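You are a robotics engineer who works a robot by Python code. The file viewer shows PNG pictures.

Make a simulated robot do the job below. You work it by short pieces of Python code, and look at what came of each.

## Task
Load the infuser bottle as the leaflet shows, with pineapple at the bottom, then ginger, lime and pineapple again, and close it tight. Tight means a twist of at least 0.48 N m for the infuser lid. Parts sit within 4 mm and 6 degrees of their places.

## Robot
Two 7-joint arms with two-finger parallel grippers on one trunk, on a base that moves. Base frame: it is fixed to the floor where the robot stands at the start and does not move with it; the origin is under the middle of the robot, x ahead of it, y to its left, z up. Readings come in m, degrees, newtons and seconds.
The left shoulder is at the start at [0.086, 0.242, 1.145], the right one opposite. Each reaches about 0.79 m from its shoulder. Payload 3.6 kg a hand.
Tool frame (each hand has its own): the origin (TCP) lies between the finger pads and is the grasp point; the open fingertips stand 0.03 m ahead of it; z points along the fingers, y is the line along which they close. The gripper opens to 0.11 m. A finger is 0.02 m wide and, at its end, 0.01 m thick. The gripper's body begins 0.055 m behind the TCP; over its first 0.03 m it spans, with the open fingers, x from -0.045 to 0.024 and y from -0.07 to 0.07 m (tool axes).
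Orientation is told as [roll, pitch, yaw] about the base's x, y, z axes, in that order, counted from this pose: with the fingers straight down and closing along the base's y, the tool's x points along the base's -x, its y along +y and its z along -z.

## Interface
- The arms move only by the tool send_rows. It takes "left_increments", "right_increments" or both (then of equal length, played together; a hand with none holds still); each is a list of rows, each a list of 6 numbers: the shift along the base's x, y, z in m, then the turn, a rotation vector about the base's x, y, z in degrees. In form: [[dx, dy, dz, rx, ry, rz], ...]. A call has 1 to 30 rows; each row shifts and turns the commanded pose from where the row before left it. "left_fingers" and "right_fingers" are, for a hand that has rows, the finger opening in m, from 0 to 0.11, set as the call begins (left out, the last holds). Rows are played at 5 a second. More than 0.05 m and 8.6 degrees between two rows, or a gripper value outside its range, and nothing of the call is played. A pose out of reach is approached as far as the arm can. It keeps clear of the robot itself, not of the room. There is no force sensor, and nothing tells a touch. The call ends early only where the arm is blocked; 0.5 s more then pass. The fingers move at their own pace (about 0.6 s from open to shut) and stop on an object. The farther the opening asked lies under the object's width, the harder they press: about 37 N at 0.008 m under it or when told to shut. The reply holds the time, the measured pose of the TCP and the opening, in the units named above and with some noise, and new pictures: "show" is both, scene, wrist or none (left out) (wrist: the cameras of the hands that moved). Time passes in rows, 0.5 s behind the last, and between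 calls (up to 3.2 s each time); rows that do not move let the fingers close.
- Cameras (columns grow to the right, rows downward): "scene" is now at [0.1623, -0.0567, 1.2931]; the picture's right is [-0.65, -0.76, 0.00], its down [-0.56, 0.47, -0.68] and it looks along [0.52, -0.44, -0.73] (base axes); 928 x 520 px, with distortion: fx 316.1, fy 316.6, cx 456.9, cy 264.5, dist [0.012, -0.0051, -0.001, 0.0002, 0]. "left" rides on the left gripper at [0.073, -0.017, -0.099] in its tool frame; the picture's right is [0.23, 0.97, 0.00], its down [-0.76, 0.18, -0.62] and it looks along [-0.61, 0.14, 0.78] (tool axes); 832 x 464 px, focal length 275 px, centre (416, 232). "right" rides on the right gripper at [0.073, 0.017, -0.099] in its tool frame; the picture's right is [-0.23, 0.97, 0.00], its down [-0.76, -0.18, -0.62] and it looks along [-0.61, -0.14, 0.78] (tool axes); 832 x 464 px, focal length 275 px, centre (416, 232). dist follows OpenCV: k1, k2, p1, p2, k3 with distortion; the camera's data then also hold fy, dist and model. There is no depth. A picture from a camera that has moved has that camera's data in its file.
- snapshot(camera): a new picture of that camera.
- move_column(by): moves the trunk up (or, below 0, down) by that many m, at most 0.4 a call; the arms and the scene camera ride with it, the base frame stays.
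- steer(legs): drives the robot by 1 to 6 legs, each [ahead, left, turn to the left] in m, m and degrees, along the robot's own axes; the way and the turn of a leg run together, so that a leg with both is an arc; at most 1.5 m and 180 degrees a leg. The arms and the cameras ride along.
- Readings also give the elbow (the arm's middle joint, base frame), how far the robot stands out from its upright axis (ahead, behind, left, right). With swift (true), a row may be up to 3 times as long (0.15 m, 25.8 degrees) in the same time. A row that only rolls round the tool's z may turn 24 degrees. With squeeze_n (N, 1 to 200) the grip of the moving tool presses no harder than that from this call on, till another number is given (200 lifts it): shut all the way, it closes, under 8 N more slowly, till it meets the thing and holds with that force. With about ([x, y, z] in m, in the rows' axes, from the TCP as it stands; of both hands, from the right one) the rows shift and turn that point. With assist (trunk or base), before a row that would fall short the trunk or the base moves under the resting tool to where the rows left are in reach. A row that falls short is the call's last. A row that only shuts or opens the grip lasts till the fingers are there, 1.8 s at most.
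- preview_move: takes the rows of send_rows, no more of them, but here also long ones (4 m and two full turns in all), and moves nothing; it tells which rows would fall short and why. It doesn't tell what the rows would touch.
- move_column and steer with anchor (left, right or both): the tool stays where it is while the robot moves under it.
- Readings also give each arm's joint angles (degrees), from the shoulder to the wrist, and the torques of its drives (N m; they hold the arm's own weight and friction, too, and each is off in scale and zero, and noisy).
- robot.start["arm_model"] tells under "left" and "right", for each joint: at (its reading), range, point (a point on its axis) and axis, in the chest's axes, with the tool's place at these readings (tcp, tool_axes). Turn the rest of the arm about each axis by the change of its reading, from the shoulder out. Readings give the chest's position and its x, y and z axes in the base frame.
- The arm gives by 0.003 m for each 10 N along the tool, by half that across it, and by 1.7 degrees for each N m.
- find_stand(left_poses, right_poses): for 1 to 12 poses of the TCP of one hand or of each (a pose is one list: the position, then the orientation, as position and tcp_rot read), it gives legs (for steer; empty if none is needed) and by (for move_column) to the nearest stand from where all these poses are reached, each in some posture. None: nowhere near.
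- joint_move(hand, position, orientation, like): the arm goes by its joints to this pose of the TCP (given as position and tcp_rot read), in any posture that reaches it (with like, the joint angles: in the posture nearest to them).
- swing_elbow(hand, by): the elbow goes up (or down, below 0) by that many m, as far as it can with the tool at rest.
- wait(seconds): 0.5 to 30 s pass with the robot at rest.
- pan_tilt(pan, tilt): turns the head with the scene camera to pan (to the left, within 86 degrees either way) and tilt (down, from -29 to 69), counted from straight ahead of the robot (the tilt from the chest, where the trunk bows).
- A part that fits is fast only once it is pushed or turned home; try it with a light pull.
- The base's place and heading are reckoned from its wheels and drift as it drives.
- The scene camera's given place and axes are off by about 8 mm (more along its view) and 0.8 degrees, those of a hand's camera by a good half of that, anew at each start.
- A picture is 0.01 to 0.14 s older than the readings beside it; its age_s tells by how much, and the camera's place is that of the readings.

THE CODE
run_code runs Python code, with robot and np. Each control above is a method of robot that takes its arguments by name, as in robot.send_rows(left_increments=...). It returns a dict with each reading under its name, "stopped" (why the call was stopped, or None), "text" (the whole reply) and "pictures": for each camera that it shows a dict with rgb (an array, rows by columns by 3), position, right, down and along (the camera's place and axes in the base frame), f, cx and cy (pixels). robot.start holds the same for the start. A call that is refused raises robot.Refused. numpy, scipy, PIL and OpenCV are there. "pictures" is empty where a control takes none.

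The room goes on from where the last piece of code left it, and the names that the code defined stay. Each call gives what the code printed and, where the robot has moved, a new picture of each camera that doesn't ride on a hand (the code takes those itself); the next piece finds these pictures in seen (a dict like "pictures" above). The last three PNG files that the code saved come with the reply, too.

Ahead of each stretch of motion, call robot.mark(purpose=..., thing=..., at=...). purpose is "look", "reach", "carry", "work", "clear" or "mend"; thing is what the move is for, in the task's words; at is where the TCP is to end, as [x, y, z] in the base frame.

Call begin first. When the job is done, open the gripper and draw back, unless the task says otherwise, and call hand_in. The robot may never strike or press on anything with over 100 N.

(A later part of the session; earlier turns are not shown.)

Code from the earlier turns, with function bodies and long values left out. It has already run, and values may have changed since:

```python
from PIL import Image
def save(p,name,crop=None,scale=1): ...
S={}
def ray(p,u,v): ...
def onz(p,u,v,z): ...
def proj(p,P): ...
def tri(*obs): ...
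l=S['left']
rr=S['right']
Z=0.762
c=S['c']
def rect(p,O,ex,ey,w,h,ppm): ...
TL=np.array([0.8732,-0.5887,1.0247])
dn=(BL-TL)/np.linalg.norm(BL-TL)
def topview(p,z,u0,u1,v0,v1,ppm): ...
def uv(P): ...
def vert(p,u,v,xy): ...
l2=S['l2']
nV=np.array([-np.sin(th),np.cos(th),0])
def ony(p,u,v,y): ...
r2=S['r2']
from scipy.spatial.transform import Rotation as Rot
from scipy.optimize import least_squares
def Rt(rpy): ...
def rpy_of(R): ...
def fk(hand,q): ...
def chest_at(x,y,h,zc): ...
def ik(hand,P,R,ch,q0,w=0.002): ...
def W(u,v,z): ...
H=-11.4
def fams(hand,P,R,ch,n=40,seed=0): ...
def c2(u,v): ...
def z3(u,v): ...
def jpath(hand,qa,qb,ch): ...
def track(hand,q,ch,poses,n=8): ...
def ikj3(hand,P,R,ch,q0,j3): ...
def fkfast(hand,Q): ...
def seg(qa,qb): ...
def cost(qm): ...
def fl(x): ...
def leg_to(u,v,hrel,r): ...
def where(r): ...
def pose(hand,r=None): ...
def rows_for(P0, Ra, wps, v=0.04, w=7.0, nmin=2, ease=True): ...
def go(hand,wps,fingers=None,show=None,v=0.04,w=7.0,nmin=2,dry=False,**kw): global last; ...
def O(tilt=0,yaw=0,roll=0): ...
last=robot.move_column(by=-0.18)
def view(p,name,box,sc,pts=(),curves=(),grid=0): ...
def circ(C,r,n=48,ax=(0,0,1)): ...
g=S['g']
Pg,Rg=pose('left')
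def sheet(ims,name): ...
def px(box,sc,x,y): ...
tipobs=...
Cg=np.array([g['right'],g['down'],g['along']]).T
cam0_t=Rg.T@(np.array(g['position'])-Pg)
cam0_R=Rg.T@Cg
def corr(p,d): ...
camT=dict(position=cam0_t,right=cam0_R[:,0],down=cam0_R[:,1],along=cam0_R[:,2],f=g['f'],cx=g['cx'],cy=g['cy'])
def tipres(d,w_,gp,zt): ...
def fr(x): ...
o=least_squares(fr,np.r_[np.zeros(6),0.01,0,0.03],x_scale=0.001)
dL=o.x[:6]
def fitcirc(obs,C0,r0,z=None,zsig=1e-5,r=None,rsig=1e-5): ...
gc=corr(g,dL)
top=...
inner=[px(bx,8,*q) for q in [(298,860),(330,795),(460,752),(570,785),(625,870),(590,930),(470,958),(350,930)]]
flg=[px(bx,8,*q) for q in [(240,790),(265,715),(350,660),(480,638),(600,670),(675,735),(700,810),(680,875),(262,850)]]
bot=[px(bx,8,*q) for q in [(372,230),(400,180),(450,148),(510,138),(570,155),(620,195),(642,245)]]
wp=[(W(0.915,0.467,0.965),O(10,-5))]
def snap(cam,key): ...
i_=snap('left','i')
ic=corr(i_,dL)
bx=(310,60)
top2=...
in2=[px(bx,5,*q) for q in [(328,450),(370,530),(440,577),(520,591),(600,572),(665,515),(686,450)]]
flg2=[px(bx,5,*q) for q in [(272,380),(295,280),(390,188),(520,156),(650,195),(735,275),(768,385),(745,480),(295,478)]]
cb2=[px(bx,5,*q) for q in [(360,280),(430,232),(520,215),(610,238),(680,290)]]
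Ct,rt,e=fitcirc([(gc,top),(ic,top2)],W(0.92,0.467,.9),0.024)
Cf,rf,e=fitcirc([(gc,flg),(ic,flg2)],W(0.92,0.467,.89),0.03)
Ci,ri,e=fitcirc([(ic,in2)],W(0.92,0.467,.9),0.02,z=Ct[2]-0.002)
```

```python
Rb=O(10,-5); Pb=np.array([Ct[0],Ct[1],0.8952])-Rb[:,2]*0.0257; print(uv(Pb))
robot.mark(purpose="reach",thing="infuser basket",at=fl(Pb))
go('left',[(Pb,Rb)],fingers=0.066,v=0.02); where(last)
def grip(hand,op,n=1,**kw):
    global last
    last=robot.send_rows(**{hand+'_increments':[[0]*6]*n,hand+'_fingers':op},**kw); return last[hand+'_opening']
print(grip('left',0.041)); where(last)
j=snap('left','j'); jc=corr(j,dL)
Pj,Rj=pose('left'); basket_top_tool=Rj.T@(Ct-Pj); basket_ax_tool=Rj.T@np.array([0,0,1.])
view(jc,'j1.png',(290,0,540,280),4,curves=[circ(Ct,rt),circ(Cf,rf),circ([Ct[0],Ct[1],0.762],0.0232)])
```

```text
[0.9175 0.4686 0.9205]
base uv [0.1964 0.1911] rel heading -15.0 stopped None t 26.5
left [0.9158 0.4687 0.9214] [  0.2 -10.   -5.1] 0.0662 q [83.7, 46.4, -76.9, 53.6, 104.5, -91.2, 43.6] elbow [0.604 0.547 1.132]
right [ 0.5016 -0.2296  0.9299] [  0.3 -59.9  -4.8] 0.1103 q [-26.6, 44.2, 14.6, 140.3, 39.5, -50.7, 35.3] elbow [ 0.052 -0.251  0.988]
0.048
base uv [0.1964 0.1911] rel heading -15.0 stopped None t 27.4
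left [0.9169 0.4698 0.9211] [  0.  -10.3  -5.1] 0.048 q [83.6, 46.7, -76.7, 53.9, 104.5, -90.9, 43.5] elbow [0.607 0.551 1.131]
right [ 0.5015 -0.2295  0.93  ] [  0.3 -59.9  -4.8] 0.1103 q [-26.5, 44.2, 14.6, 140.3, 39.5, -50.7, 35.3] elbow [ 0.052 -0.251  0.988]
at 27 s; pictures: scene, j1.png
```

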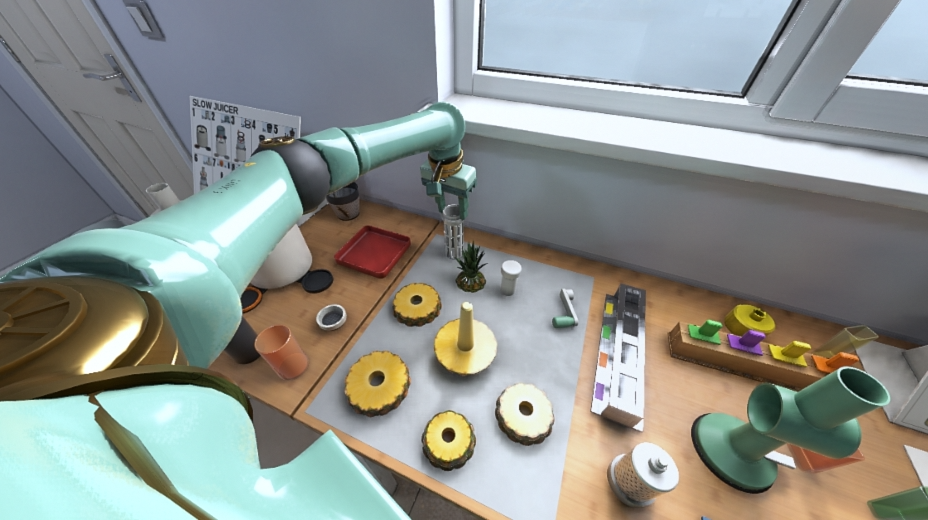

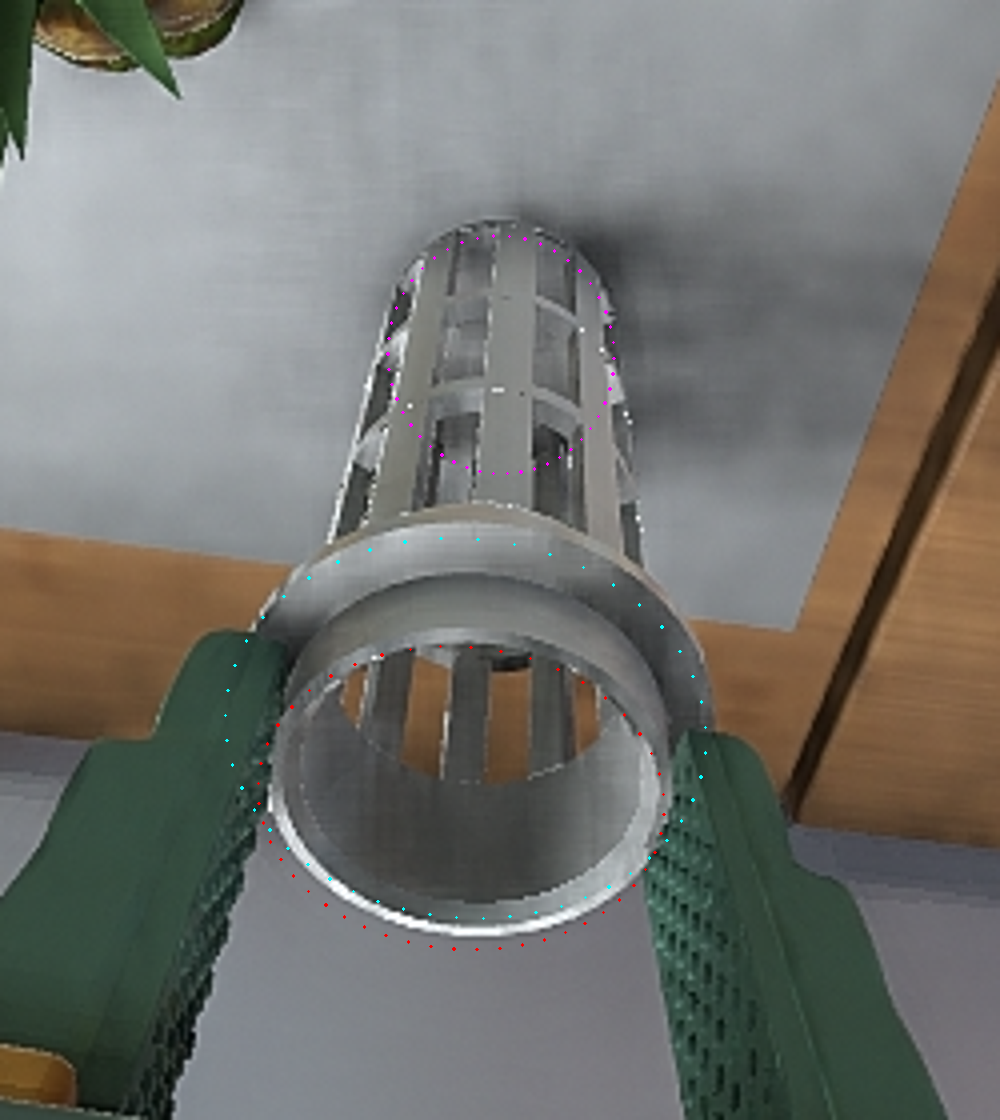

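```python
def cit(p,P,R):
    C=np.array([p['right'],p['down'],p['along']]).T
    return R.T@(np.array(p['position'])-P), Rot.from_matrix(cam0_R.T@R.T@C).as_rotvec(degrees=True)
for k in 'ij': print(k,cit(S[k],*S[k]['tcp']))
print('l',cit(l,*pose('left',robot.start)))
for k in range(4):
    r=robot.snapshot(camera='left'); p=r['pictures']['left']; print(r.keys() if k==0 else '',p['position'],p['along'],p['age_s'])
    if 'left_position' in r: print(r['left_position'],r['left_tcp_rot'],cit(p,*pose('left',r)))
print(j['position'],j['along'],j['age_s'])
view(corr(p,dL),'j1.png',(290,0,540,280),4,curves=[circ(Ct,rt),circ(Cf,rf),circ([Ct[0],Ct[1],0.762],0.0232)])
```

```text
i (array([ 0.0746, -0.016 , -0.0991]), array([-0.0289,  0.0843,  0.0628]))
j (array([ 0.0756, -0.0182, -0.0974]), array([ 0.1604,  0.1566, -0.038 ]))
l (array([ 0.0745, -0.0173, -0.1003]), array([0.0052, 0.0688, 0.0283]))
dict_keys(['stopped', 'text', 'taken', 'pictures']) [0.8985 0.2879 1.0034] [ 0.7446 -0.0727 -0.6635] 0.025
 [0.8985 0.2879 1.0034] [ 0.7446 -0.0727 -0.6635] 0.025
 [0.8985 0.2879 1.0034] [ 0.7446 -0.0727 -0.6635] 0.025
 [0.8985 0.2879 1.0034] [ 0.7446 -0.0727 -0.6635] 0.025
[0.8985 0.2879 1.0034] [ 0.7446 -0.0727 -0.6635] 0.025
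at 27 s; pictures: j1.png
```

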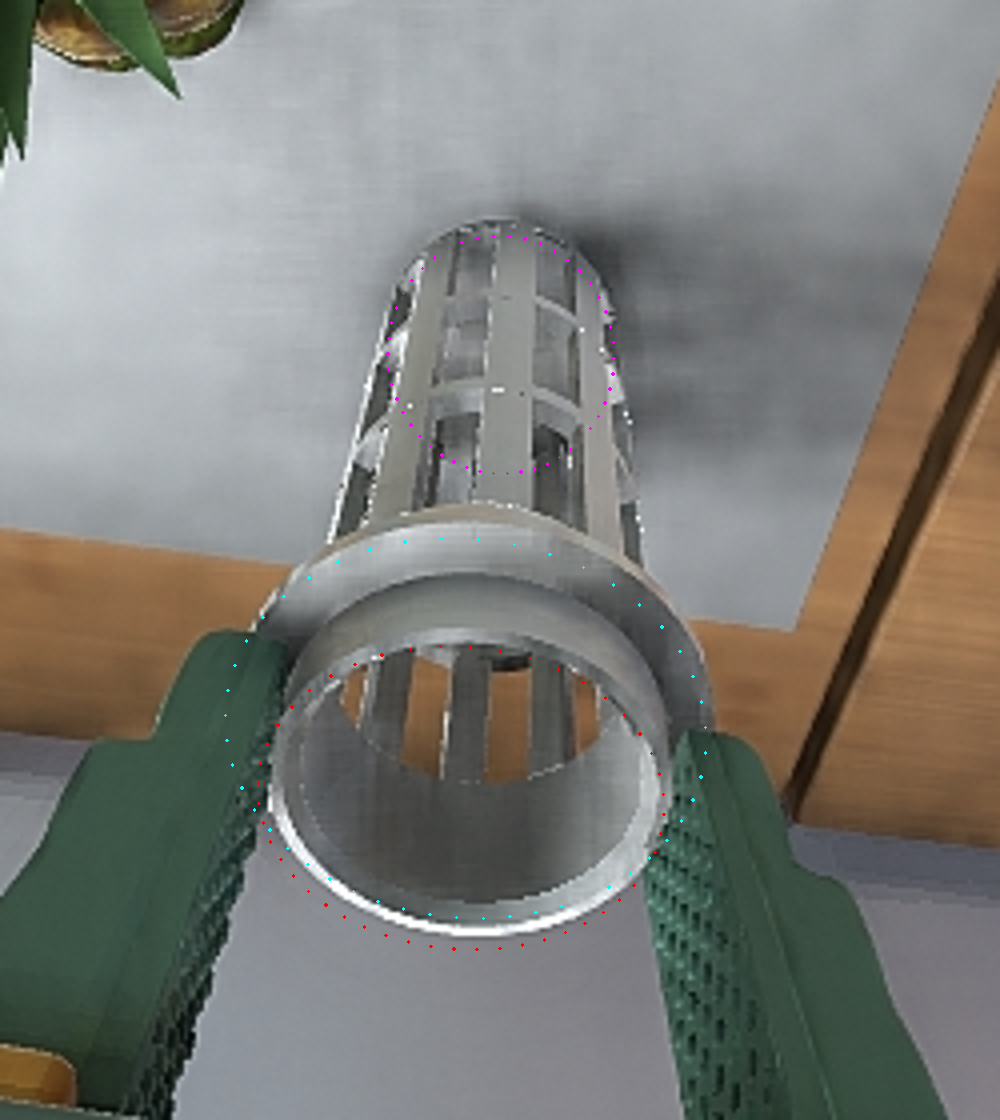

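```python
obs=[(gc,*px((360,100),8,880,578)),(ic,*px((310,0),5,878,680)),(jc,*px((290,0),4,795,628))]
print([uv(onz(p,u,v,0.762)) for p,u,v in obs])
X,e=tri(*obs);print(uv(X),e)
print('l2',cit(l2,np.array([0.4096,-0.0317,1.1983]),Rt([0.1,0.2,0.1])))
print('l2',cit(l2,np.array([0.4111,-0.0315,1.1989]),Rt([0.0,0.1,0.1])))
for p,P,o in [(rr,[0.0944,-0.5991,1.0114],[-0.1,0,0.1]),(r2,[0.0933,-0.598,1.2312],[0,0.2,-0.1])]:
    print(Rt(o).T@(p['position']-P))
print(r['text'])
```

```text
[array([0.9755, 0.5483, 0.762 ]), array([0.9754, 0.5509, 0.762 ]), array([0.9723, 0.5482, 0.762 ])]
[0.9725 0.5482 0.765 ] [0.0009, 0.002, 0.0019]
l2 (array([ 0.0718, -0.0162, -0.0982]), array([-0.1349,  0.1146,  0.0732]))
l2 (array([ 0.0731, -0.0166, -0.0977]), array([-0.0601,  0.2084,  0.1481]))
[ 0.0727  0.0188 -0.0987]
[ 0.0723  0.0182 -0.0982]
taken
at 27 s; pictures: none, as the robot has not moved
```

```python
robot.mark(purpose="carry",thing="infuser basket",at=fl(W(0.64,-0.943,1.0)))
wp=[(W(0.912,0.469,1.0),O(10,-5)),(W(0.88,0.467,1.09),O(10,-5)),(W(0.78,0.42,1.18),O(10,-10)),(W(0.66,0.27,1.22),O(10,-20))]
go('left',wp,dry=True); go('left',wp); where(last)
k_=snap('left','k'); view(k_,'k1.png',(290,0,540,280),4)
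d=S['d'];e_=S['e']
print('bottle base',uv(onz(d,*px((600,220),6,175,405),Z)),'top',uv(vert(d,*px((600,220),6,283,150),onz(d,*px((600,220),6,175,405),Z))))
print('corner',uv(onz(d,*px((600,220),6,928,465),Z)))
for n,q in dict(lime=(512,356),ginger=(535,358.5),p1=(553.5,341.5),p2=(572.5,337.5)).items(): print(n,uv(onz(c,*q,Z+0.025)))
```

```text
15 every row is in reach
base uv [0.1964 0.1911] rel heading -15.0 stopped None t 30.9
left [0.6611 0.2692 1.2189] [ -0.1 -10.  -19.8] 0.048 q [129.9, 45.5, -86.2, 110.1, 156.4, -126.7, 107.5] elbow [0.579 0.55  1.313]
right [ 0.5015 -0.2295  0.9299] [  0.3 -59.9  -4.8] 0.1103 q [-26.5, 44.2, 14.5, 140.3, 39.4, -50.7, 35.3] elbow [ 0.052 -0.251  0.988]
bottle base [ 0.6424 -0.9401  0.762 ] top [ 0.6451 -0.9385  0.9455]
corner [ 0.4305 -1.2946  0.762 ]
lime [ 0.5422 -0.3881  0.787 ]
ginger [ 0.5099 -0.4418  0.787 ]
p1 [ 0.5369 -0.5245  0.787 ]
p2 [ 0.5266 -0.5845  0.787 ]
at 31 s; pictures: scene, k1.png
```

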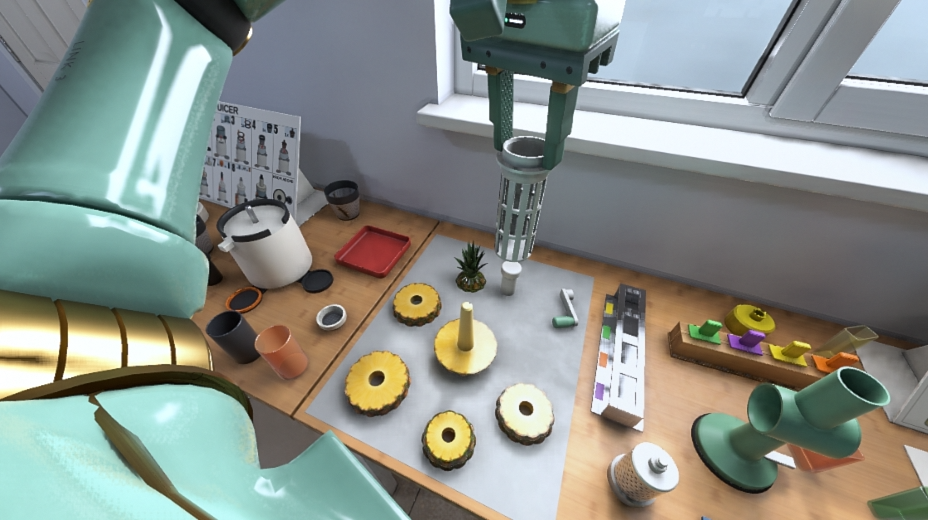

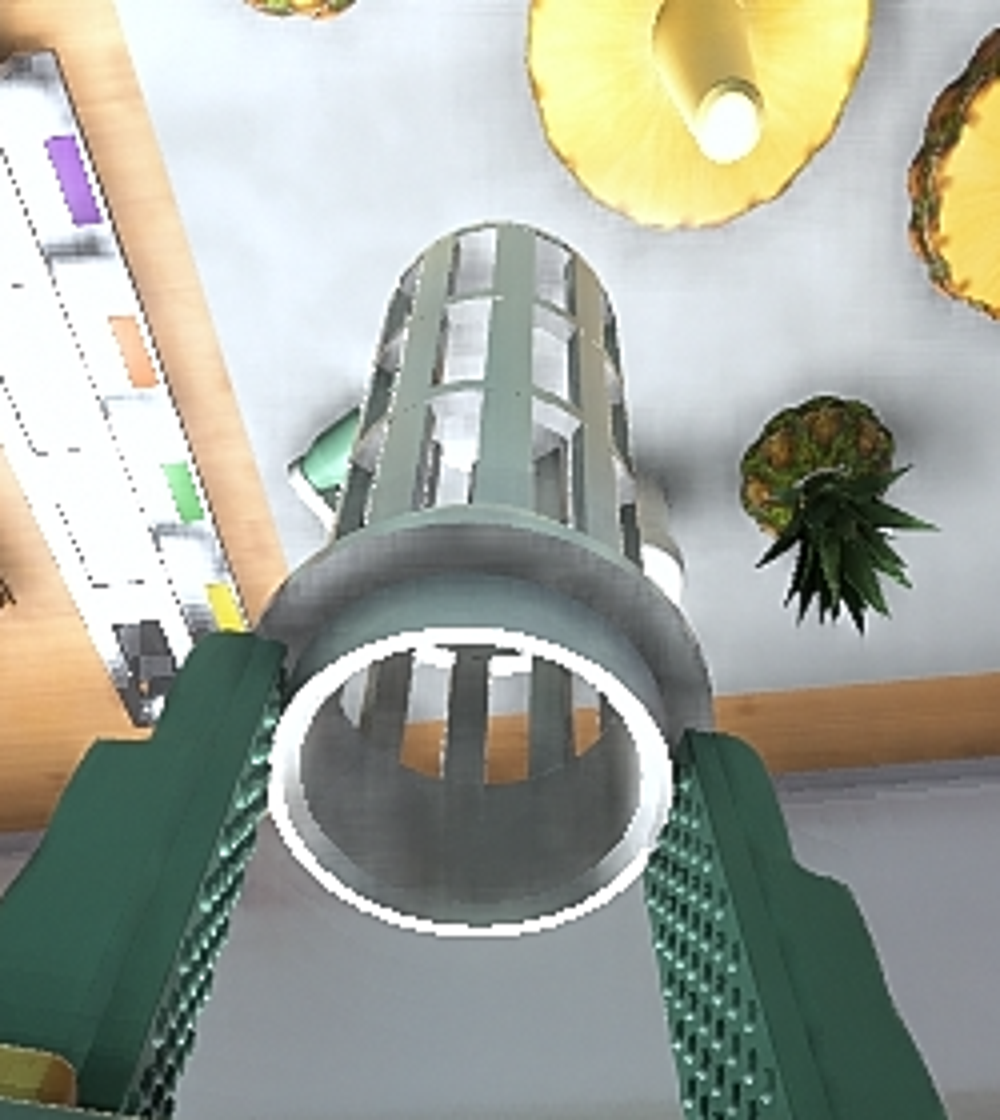

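```python
qL=last['left_joint angles']; qRr=last['right_joint angles']
for ru,rv,hr in ((0.20,-0.68,-25),(0.18,-0.72,-22),(0.17,-0.70,-30)):
    print(ru,rv,hr); B=W(ru,rv,0); ch3=chest_at(B[0],B[1],H+hr,1.189)
    track('left',qL,ch3,[(W(0.644,-0.939,1.13),O(10,-50)),(W(0.644,-0.939,0.98),O(10,-50)),(W(0.60,-0.90,1.05),O(10,-40)),(W(0.527,-0.585,0.81),O(10,-10)),(W(0.542,-0.388,0.81),O(10,0))],n=5)
    track('right',qRr,ch3,[(W(0.644,-0.939,0.87),O(75,20))],n=5)
```

```text
0.2 -0.68 -25
   [ 110.    3.  -81.   77.  131. -117.   89.] err 0.0 elbow [ 0.51 -0.75  1.25] [ 0.64 -0.63  1.25]
   [  93.    5.  -85.   82.  109. -105.   85.] err 0.0 elbow [ 0.52 -0.74  1.15] [ 0.65 -0.63  1.15]
   [ 105.   10.  -88.   98.  122. -109.  108.] err 0.0 elbow [ 0.53 -0.72  1.22] [ 0.66 -0.6   1.22]
   [  96.   42. -144.  141.   56.  -79.  154.] err 0.021 elbow [ 0.58 -0.54  1.15] [ 0.67 -0.42  1.15]
   [  94.  112. -141.  141.   48.  -63.   92.] err 0.039 elbow [ 0.36 -0.26  1.17] [ 0.41 -0.18  1.17]
   [ 22.  27. -41. 105.  40. -25.   2.] err 0.0 elbow [-0.02 -1.1   0.91] [ 0.19 -1.08  0.91]
0.18 -0.72 -22
   [ 110.    7.  -80.   80.  131. -118.   86.] err 0.0 elbow [ 0.49 -0.74  1.25] [ 0.63 -0.63  1.25]
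   [  91.    8.  -84.   86.  109. -107.   82.] err 0.0 elbow [ 0.5  -0.74  1.15] [ 0.64 -0.63  1.15]
   [ 104.   14.  -86.  101.  122. -110.  105.] err 0.0 elbow [ 0.51 -0.71  1.21] [ 0.65 -0.6   1.21]
   [  98.   54. -144.  141.   53.  -75.  139.] err 0.012 elbow [ 0.53 -0.49  1.16] [ 0.61 -0.37  1.16]
   [  93.  112. -134.  135.   57.  -59.   79.] err 0.015 elbow [ 0.31 -0.28  1.18] [ 0.36 -0.21  1.18]
   [ 19.  21. -38. 105.  32. -29.   6.] err 0.0 elbow [-0.02 -1.1   0.9 ] [ 0.2  -1.09  0.9 ]
0.17 -0.7 -30
   [ 110.   15.  -81.   84.  132. -119.   90.] err 0.0 elbow [ 0.51 -0.75  1.25] [ 0.65 -0.63  1.25]
   [  92.   17.  -84.   89.  109. -107.   86.] err 0.0 elbow [ 0.52 -0.74  1.15] [ 0.65 -0.63  1.15]
   [ 104.   21.  -87.  104.  122. -111.  109.] err 0.0 elbow [ 0.53 -0.72  1.22] [ 0.66 -0.6   1.22]
   [  95.   61. -144.  141.   52.  -75.  140.] err 0.029 elbow [ 0.54 -0.5   1.15] [ 0.63 -0.38  1.15]
   [  87.  119. -133.  136.   51.  -54.   82.] err 0.029 elbow [ 0.33 -0.29  1.19] [ 0.38 -0.22  1.19]
   [ 30.  17. -47.  95.  42. -26.  -2.] err 0.0 elbow [-0.02 -1.09  0.91] [ 0.19 -1.07  0.91]
at 31 s; pictures: none, as the robot has not moved
```

```python
for ru,rv,hr,zc in ((0.14,-0.72,-15,1.189),(0.15,-0.72,-15,1.27),(0.17,-0.72,-12,1.27)):
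    print(ru,rv,hr,zc); B=W(ru,rv,0); ch3=chest_at(B[0],B[1],H+hr,zc)
    track('left',qL,ch3,[(W(0.644,-0.939,1.13),O(10,-50)),(W(0.644,-0.939,0.98),O(10,-50)),(W(0.60,-0.90,1.05),O(10,-40)),(W(0.527,-0.585,0.81),O(0,-10)),(W(0.542,-0.388,0.81),O(0,0)),(W(0.644,-0.939,1.0),O(0,-50))],n=5)
    track('right',qRr,ch3,[(W(0.644,-0.939,0.87),O(75,20))],n=5)
```

```text
0.14 -0.72 -15 1.189
   [ 108.   -6.  -77.   59.  127. -119.   71.] err 0.0 elbow [ 0.42 -0.74  1.24] [ 0.55 -0.64  1.24]
   [  92.   -3.  -83.   66.  107. -104.   66.] err 0.0 elbow [ 0.43 -0.73  1.15] [ 0.56 -0.63  1.15]
   [ 103.    5.  -85.   86.  120. -109.   91.] err 0.0 elbow [ 0.45 -0.69  1.21] [ 0.58 -0.59  1.21]
   [  73.   57. -101.  127.   84.  -88.  107.] err 0.0 elbow [ 0.43 -0.41  1.1 ] [ 0.51 -0.31  1.1 ]
   [  71.   89. -101.  122.   85.  -67.   73.] err 0.0 elbow [ 0.33 -0.28  1.17] [ 0.38 -0.21  1.17]
   [  98.  -10.  -88.   51.  124. -112.   62.] err 0.0 elbow [ 0.4  -0.76  1.18] [ 0.55 -0.67  1.18]
   [ 19.  22. -33. 104.  30. -28.   9.] err 0.0 elbow [-0.02 -1.11  0.9 ] [ 0.2  -1.09  0.9 ]
0.15 -0.72 -15 1.27
   [  96.   -5.  -80.   61.  116. -110.   66.] err 0.0 elbow [ 0.41 -0.73  1.28] [ 0.55 -0.64  1.28]
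   [ 81.  -6. -86.  58.  98. -93.  57.] err 0.0 elbow [ 0.4  -0.73  1.19] [ 0.54 -0.64  1.19]
   [  90.    4.  -89.   83.  108. -102.   86.] err 0.0 elbow [ 0.44 -0.69  1.24] [ 0.57 -0.59  1.24]
   [  61.   50. -103.  113.   73.  -77.  100.] err 0.0 elbow [ 0.42 -0.42  1.14] [ 0.5  -0.33  1.14]
   [  58.   78. -103.  108.   75.  -55.   73.] err 0.0 elbow [ 0.36 -0.31  1.21] [ 0.41 -0.23  1.21]
   [  86.  -14.  -89.   41.  114. -103.   53.] err 0.0 elbow [ 0.38 -0.77  1.22] [ 0.52 -0.68  1.22]
   [ 19.  22. -41.  85.  25.  -8.   5.] err 0.0 elbow [-0.02 -1.11  0.98] [ 0.2  -1.09  0.98]
0.17 -0.72 -12 1.27
   [  97.   -9.  -81.   61.  116. -109.   67.] err 0.0 elbow [ 0.42 -0.73  1.28] [ 0.56 -0.63  1.28]
   [ 81. -10. -87.  58.  98. -93.  59.] err 0.0 elbow [ 0.41 -0.73  1.19] [ 0.55 -0.64  1.19]
   [  91.   -0.  -90.   83.  108. -102.   88.] err 0.0 elbow [ 0.45 -0.69  1.24] [ 0.57 -0.59  1.24]
   [  62.   47. -105.  114.   72.  -78.  102.] err 0.0 elbow [ 0.43 -0.42  1.13] [ 0.51 -0.33  1.13]
   [  61.   76. -105.  110.   74.  -57.   75.] err 0.0 elbow [ 0.36 -0.3   1.2 ] [ 0.42 -0.22  1.2 ]
   [  86.  -18.  -90.   42.  114. -102.   54.] err 0.0 elbow [ 0.38 -0.77  1.22] [ 0.53 -0.68  1.22]
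   [ 11.  24. -35.  92.  22.  -9.   6.] err 0.0 elbow [-0.02 -1.11  0.98] [ 0.2  -1.09  0.98]
at 31 s; pictures: none, as the robot has not moved
```

```python
lg=leg_to(0.135,-0.715,-20,last); print(lg)
last=robot.steer(legs=[lg]); where(last); print(last['stands out'])
last=robot.pan_tilt(pan=12,tilt=42); S['m']=last['pictures']['scene']
n_=snap('left','n'); save(n_,'n.png',scale=1.5)
Image.fromarray(rect(corr(n_,dL),TL+nV*0.03-dn*0.02,-nV,dn,0.5,0.35,2500)).save('leaf.png')
```

```text
[0.2139722773821185, -0.8828988777848751, -5.0]
base uv [ 0.148  -0.7028] rel heading -19.3 stopped None t 35.8
left [ 0.6132 -0.6616  1.2186] [ -0.2 -10.1 -24.3] 0.048 q [129.9, 45.4, -86.2, 110.2, 156.4, -126.7, 107.5] elbow [ 0.552 -0.374  1.314]
right [ 0.4165 -1.1477  0.9291] [  0.2 -59.9  -9.1] 0.1103 q [-26.5, 44.2, 14.5, 140.3, 39.5, -50.7, 35.3] elbow [-0.034 -1.132  0.99 ]
[0.462, 0.322, 0.508, 0.541]
at 37 s; pictures: scene, n.png, leaf.png
```

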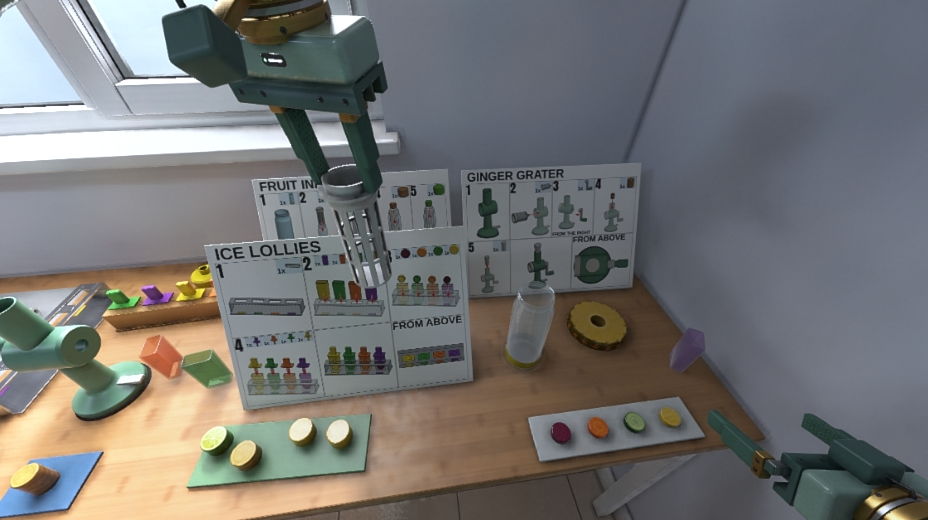

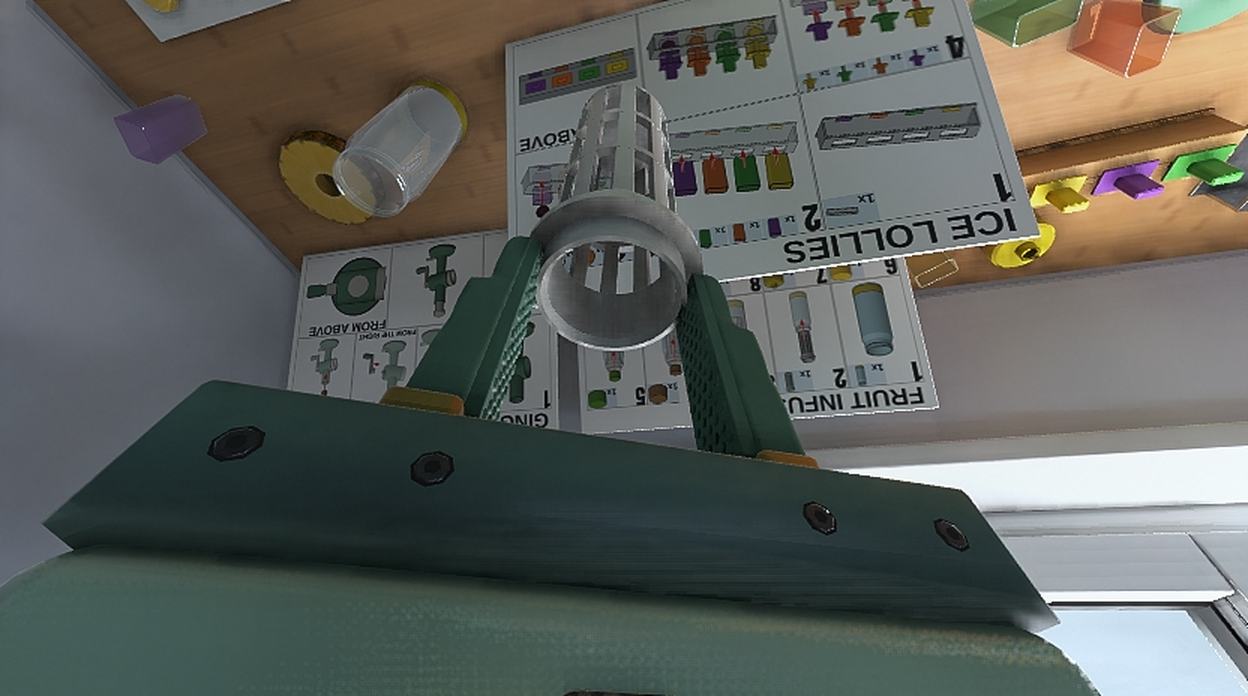

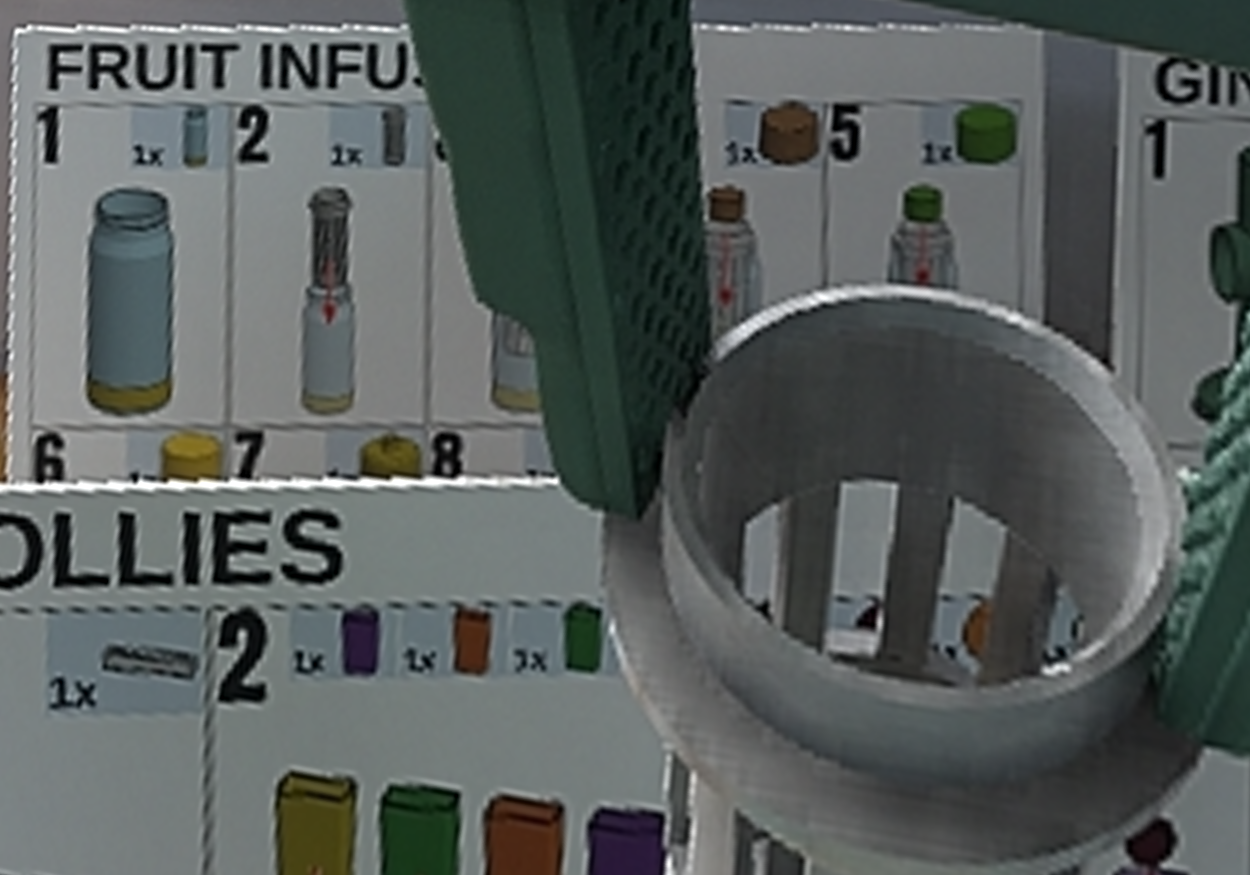

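```python
ims=[Image.fromarray(rect(S[k],TL+nV*0.03-dn*0.02,-nV,dn,0.5,0.36,1500)) for k in ('e','f')]
sheet(ims,'leaf.png')
view(S['e'],'e1.png',(385,175,515,320),7)
```

```text
at 37 s; pictures: leaf.png, e1.png
```

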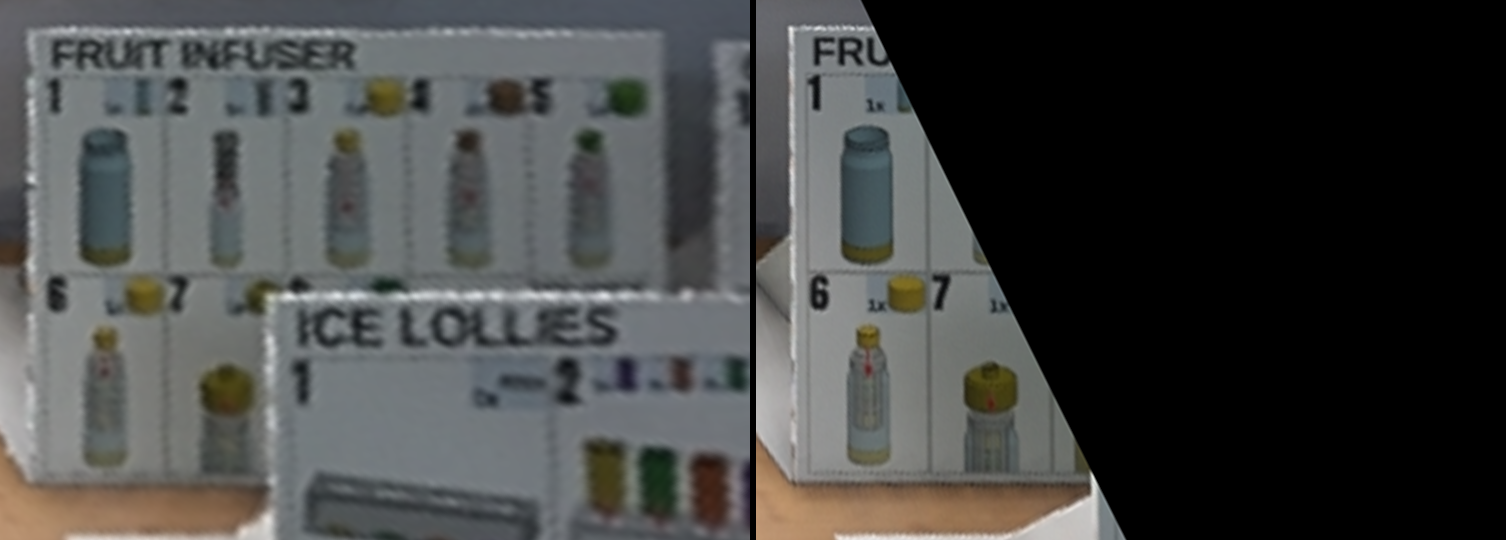

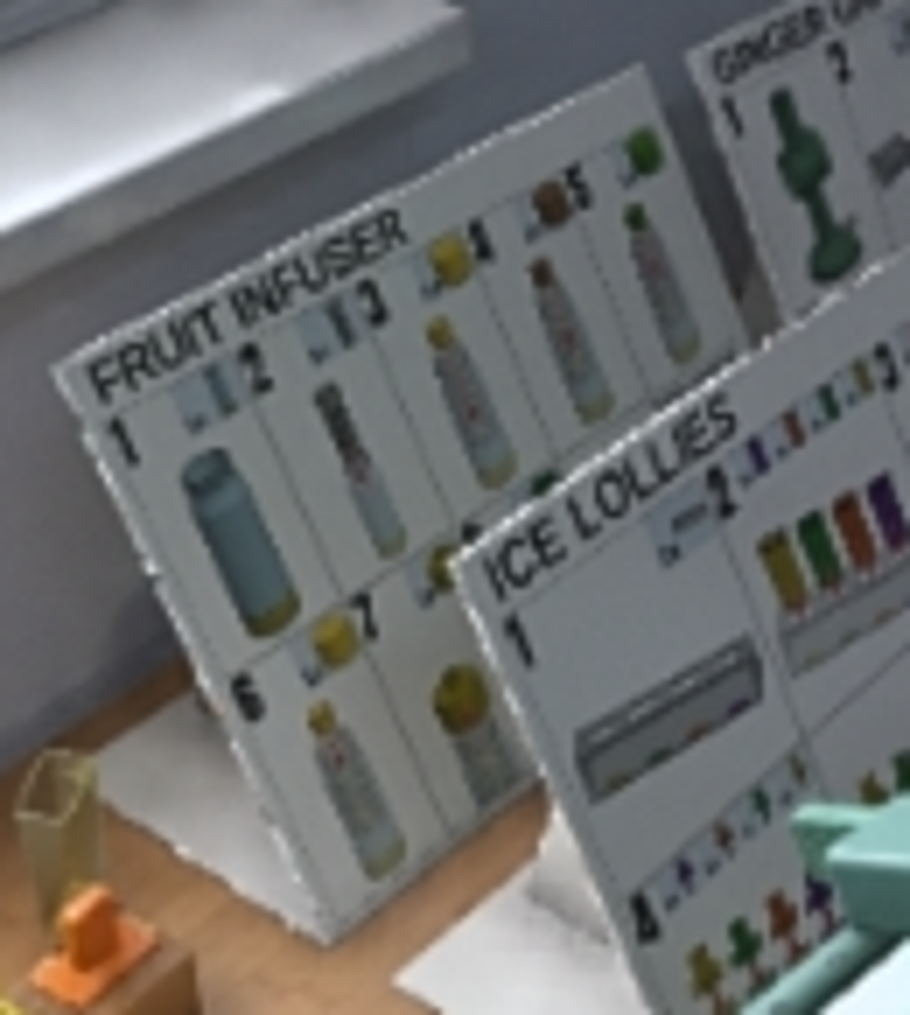

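```python
m=S['m']
view(n_,'n1.png',(210,40,330,160),8)
view(m,'m1.png',(485,270,585,380),8)
view(n_,'n2.png',(340,40,480,240),5)
```

```text
at 37 s; pictures: n1.png, m1.png, n2.png
```

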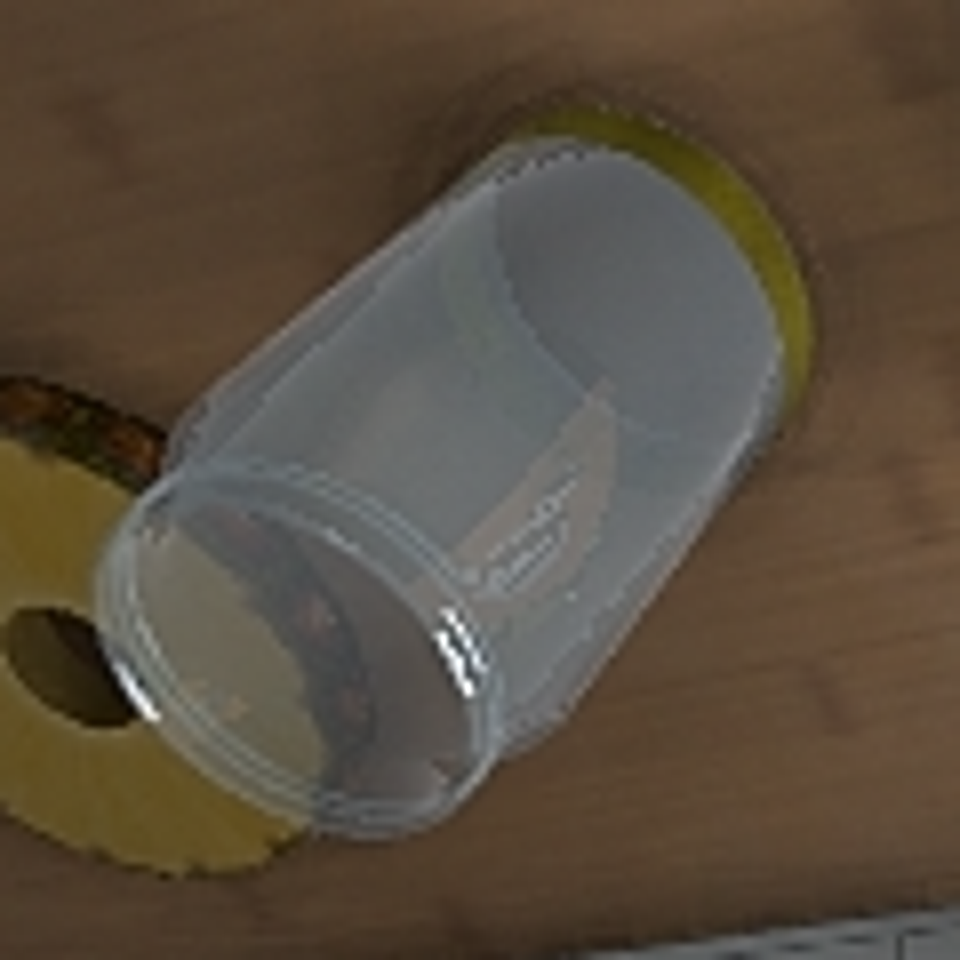

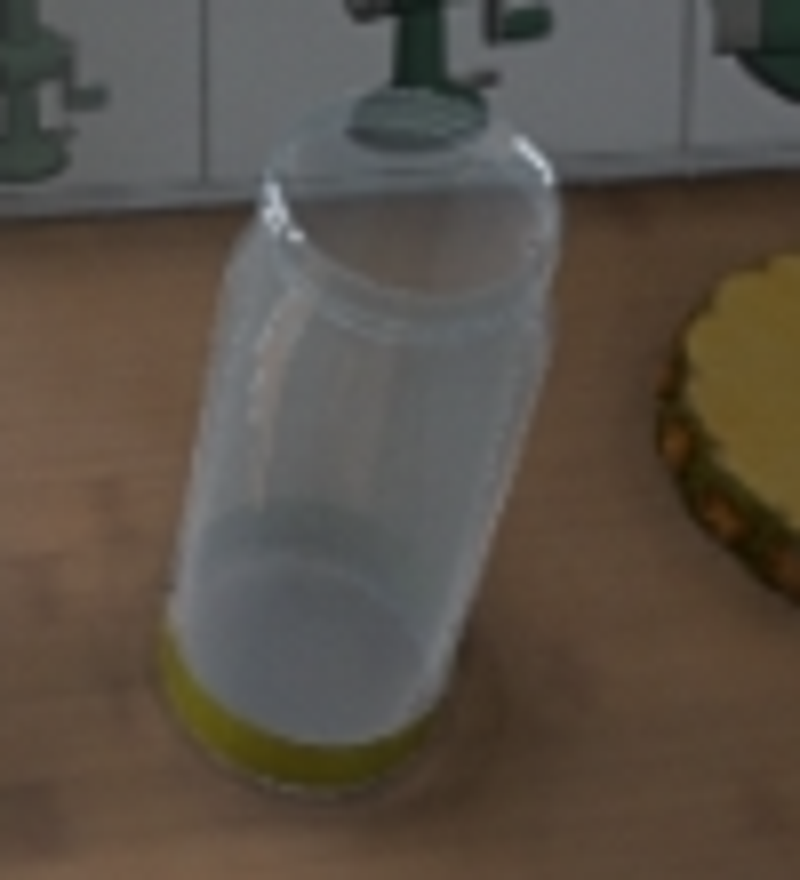

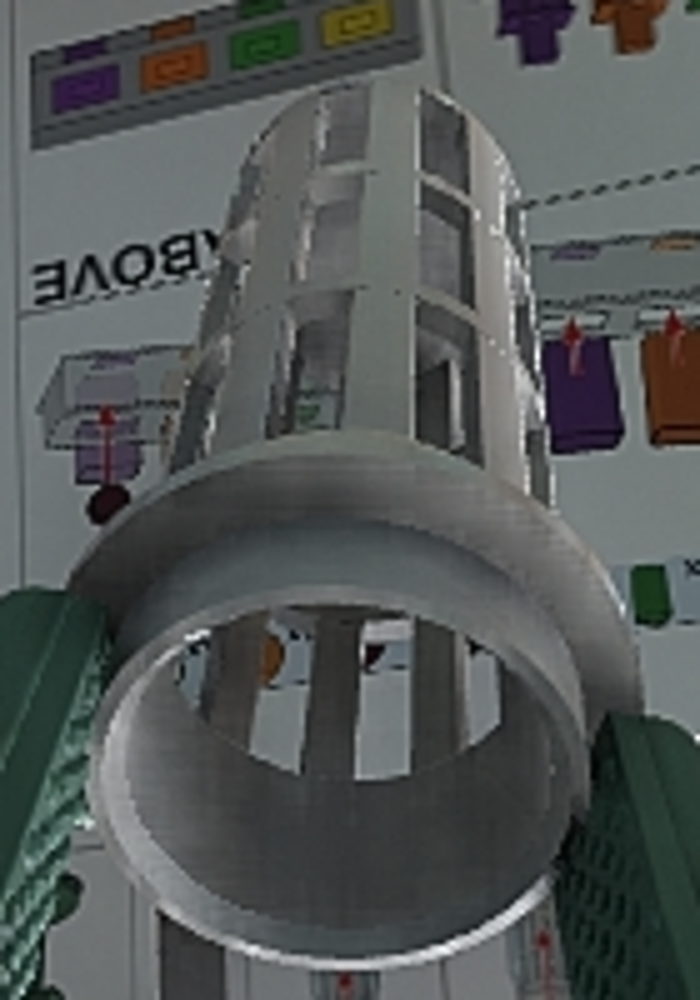

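```python
camS=corr(camT,dL); tS=camS['position']; RS=np.array([camS['right'],camS['down'],camS['along']]).T
def cal(p):
    P,R=p['tcp']; q=dict(p); C=np.array([p['right'],p['down'],p['along']]).T
    R2=C@cam0_R.T; P2=np.array(p['position'])-R2@np.array([0.0735,-0.017,-0.0987])
    Rm=Rot.from_matrix(np.array([R,R2])).mean().as_matrix(); Pm=(P+P2)/2
    q['position']=Pm+Rm@tS; q['right'],q['down'],q['along']=(Rm@RS).T; q['tool']=(Pm,Rm); return q
def intool(p):
    q=dict(p); q['position']=tS; q['right'],q['down'],q['along']=RS.T; return q
def circres(p,pts,C,r,ax):
    out=[]
    for q in pts:
        o,d=ray(p,q[0],q[1]); t=((C-o)@ax)/(d@ax); X=o+t*d; e=(X-C)/np.linalg.norm(X-C)
        out.append(np.linalg.norm(proj(p,C+e*r)-q)*np.sign(np.linalg.norm(X-C)-r))
    return out
bx=(290,0); kt=intool(k_)
ktop=[px(bx,4,*q) for q in [(268,790),(290,710),(360,650),(470,626),(580,652),(650,712),(672,790),(645,865),(570,920),(470,939),(370,917),(295,860)]]
kbot=[px(bx,4,*q) for q in [(393,290),(415,258),(450,232),(500,221),(550,232),(595,265),(617,305)]]
def fb(x):
    ax=np.array([x[3],x[4],1]);ax/=np.linalg.norm(ax)
    return np.r_[circres(kt,ktop,x[:3],0.0246,ax),circres(kt,kbot,x[:3]+ax*0.1374,0.0232,ax)]
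o=least_squares(fb,[0,0,0.022,0.17,0],x_scale=0.001); bT=o.x[:3]; bA=np.array([o.x[3],o.x[4],1]); bA/=np.linalg.norm(bA); print(bT,bA,np.degrees(np.arctan(o.x[3:5])),np.abs(o.fun).max())
nc=cal(n_)
bx=(210,40)
nfoot=[px(bx,8,*q) for q in [(520,127),(580,105),(650,115),(730,165),(790,240),(816,320),(803,395)]]
nmouth=[px(bx,8,*q) for q in [(97,590),(130,520),(210,485),(300,505),(400,570),(470,660),(490,740),(455,812),(370,840),(270,810),(160,730)]]
Cb,rb,e=fitcirc([(nc,nfoot)],W(0.64,-0.94,Z),0.037,z=0.761); print('foot n',uv(Cb),rb,e)
for zt in (0.94,0.95,0.96): Cm,rm,e=fitcirc([(nc,nmouth)],W(0.64,-0.94,zt),0.03,z=zt); print('mouth n',uv(Cm),rm,e)
bx=(485,270)
mfoot=[px(bx,8,*q) for q in [(158,660),(180,720),(240,768),(310,787),(380,772),(430,725)]]
mmouth=[px(bx,8,*q) for q in [(265,185),(300,120),(400,88),(500,112),(556,180),(545,255),(440,305),(320,270)]]
Cb2,rb2,e=fitcirc([(m,mfoot)],W(0.64,-0.94,Z),0.037,z=0.761); print('foot m',uv(Cb2),rb2,e)
for zt in (0.94,0.95,0.96): Cm,rm,e=fitcirc([(m,mmouth)],W(0.64,-0.94,zt),0.03,z=zt); print('mouth m',uv(Cm),rm,e)
```

```text
[-0.0019  0.0001  0.0219] [ 0.1763 -0.0079  0.9843] [10.1559 -0.4617] 1.3370101213076075
foot n [ 0.666  -0.9159  0.761 ] 0.03634934844117496 0.10143198973227908
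mouth n [ 0.666 -0.917  0.94 ] 0.031474915173449934 0.5536549204406276
mouth n [ 0.6623 -0.9092  0.95  ] 0.03059359131541264 0.5536548918311684
mouth n [ 0.6585 -0.9015  0.96  ] 0.029712267464424454 0.5536549095228229
foot m [ 0.6617 -0.9221  0.761 ] 0.036485414055470164 0.2087756256128708
mouth m [ 0.6627 -0.9234  0.94  ] 0.03158746515369554 1.0110207341412443
mouth m [ 0.654  -0.9189  0.95  ] 0.03080170731504134 1.011021062307653
mouth m [ 0.6453 -0.9143  0.96  ] 0.03001594947412537 1.0110207761297496
at 37 s; pictures: none, as the robot has not moved
```

```python
def upright(R,axt):
    a_=R@axt; v=np.cross(a_,[0,0,-1.]); return Rot.from_rotvec(v/np.linalg.norm(v)*np.arcsin(np.linalg.norm(v))).as_matrix()@R
Rb=upright(O(10,-45),bA); bB=bT+bA*0.1374
M=W(0.6655,-0.917,0.94)
Pb=M+[0,0,0.022]-Rb@bB
robot.mark(purpose="carry",thing="infuser basket",at=fl(M+[0,0,0.015]-Rb@bT))
wp=[(Pb+np.array([0,0,0.05])+nV*0.04,Rb),(Pb,Rb)]
go('left',wp,dry=True); go('left',wp,v=0.035); where(last)
p=cal(snap('left','o'))
Pt,Rt_=p['tool']
view(p,'o1.png',(340,0,500,160),7,curves=[circ(M,0.031),circ(Pt+Rt_@bB,0.0232),circ([M[0],M[1],0.761],0.0364)])
r=robot.snapshot(camera='scene'); S['p']=r['pictures']['scene']; view(S['p'],'p1.png',(480,180,600,380),5)
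```

```text
9 every row is in reach
base uv [ 0.1481 -0.7026] rel heading -19.3 stopped None t 39.7
left [ 0.6617 -0.9131  1.1198] [  0.3 -10.2 -45.1] 0.048 q [106.4, 2.3, -78.2, 66.5, 126.2, -119.0, 78.8] elbow [ 0.584 -0.616  1.235]
right [ 0.4164 -1.1478  0.9291] [  0.2 -59.9  -9.1] 0.1103 q [-26.5, 44.2, 14.5, 140.3, 39.5, -50.7, 35.3] elbow [-0.034 -1.132  0.99 ]
at 40 s; pictures: scene, o1.png, p1.png
```

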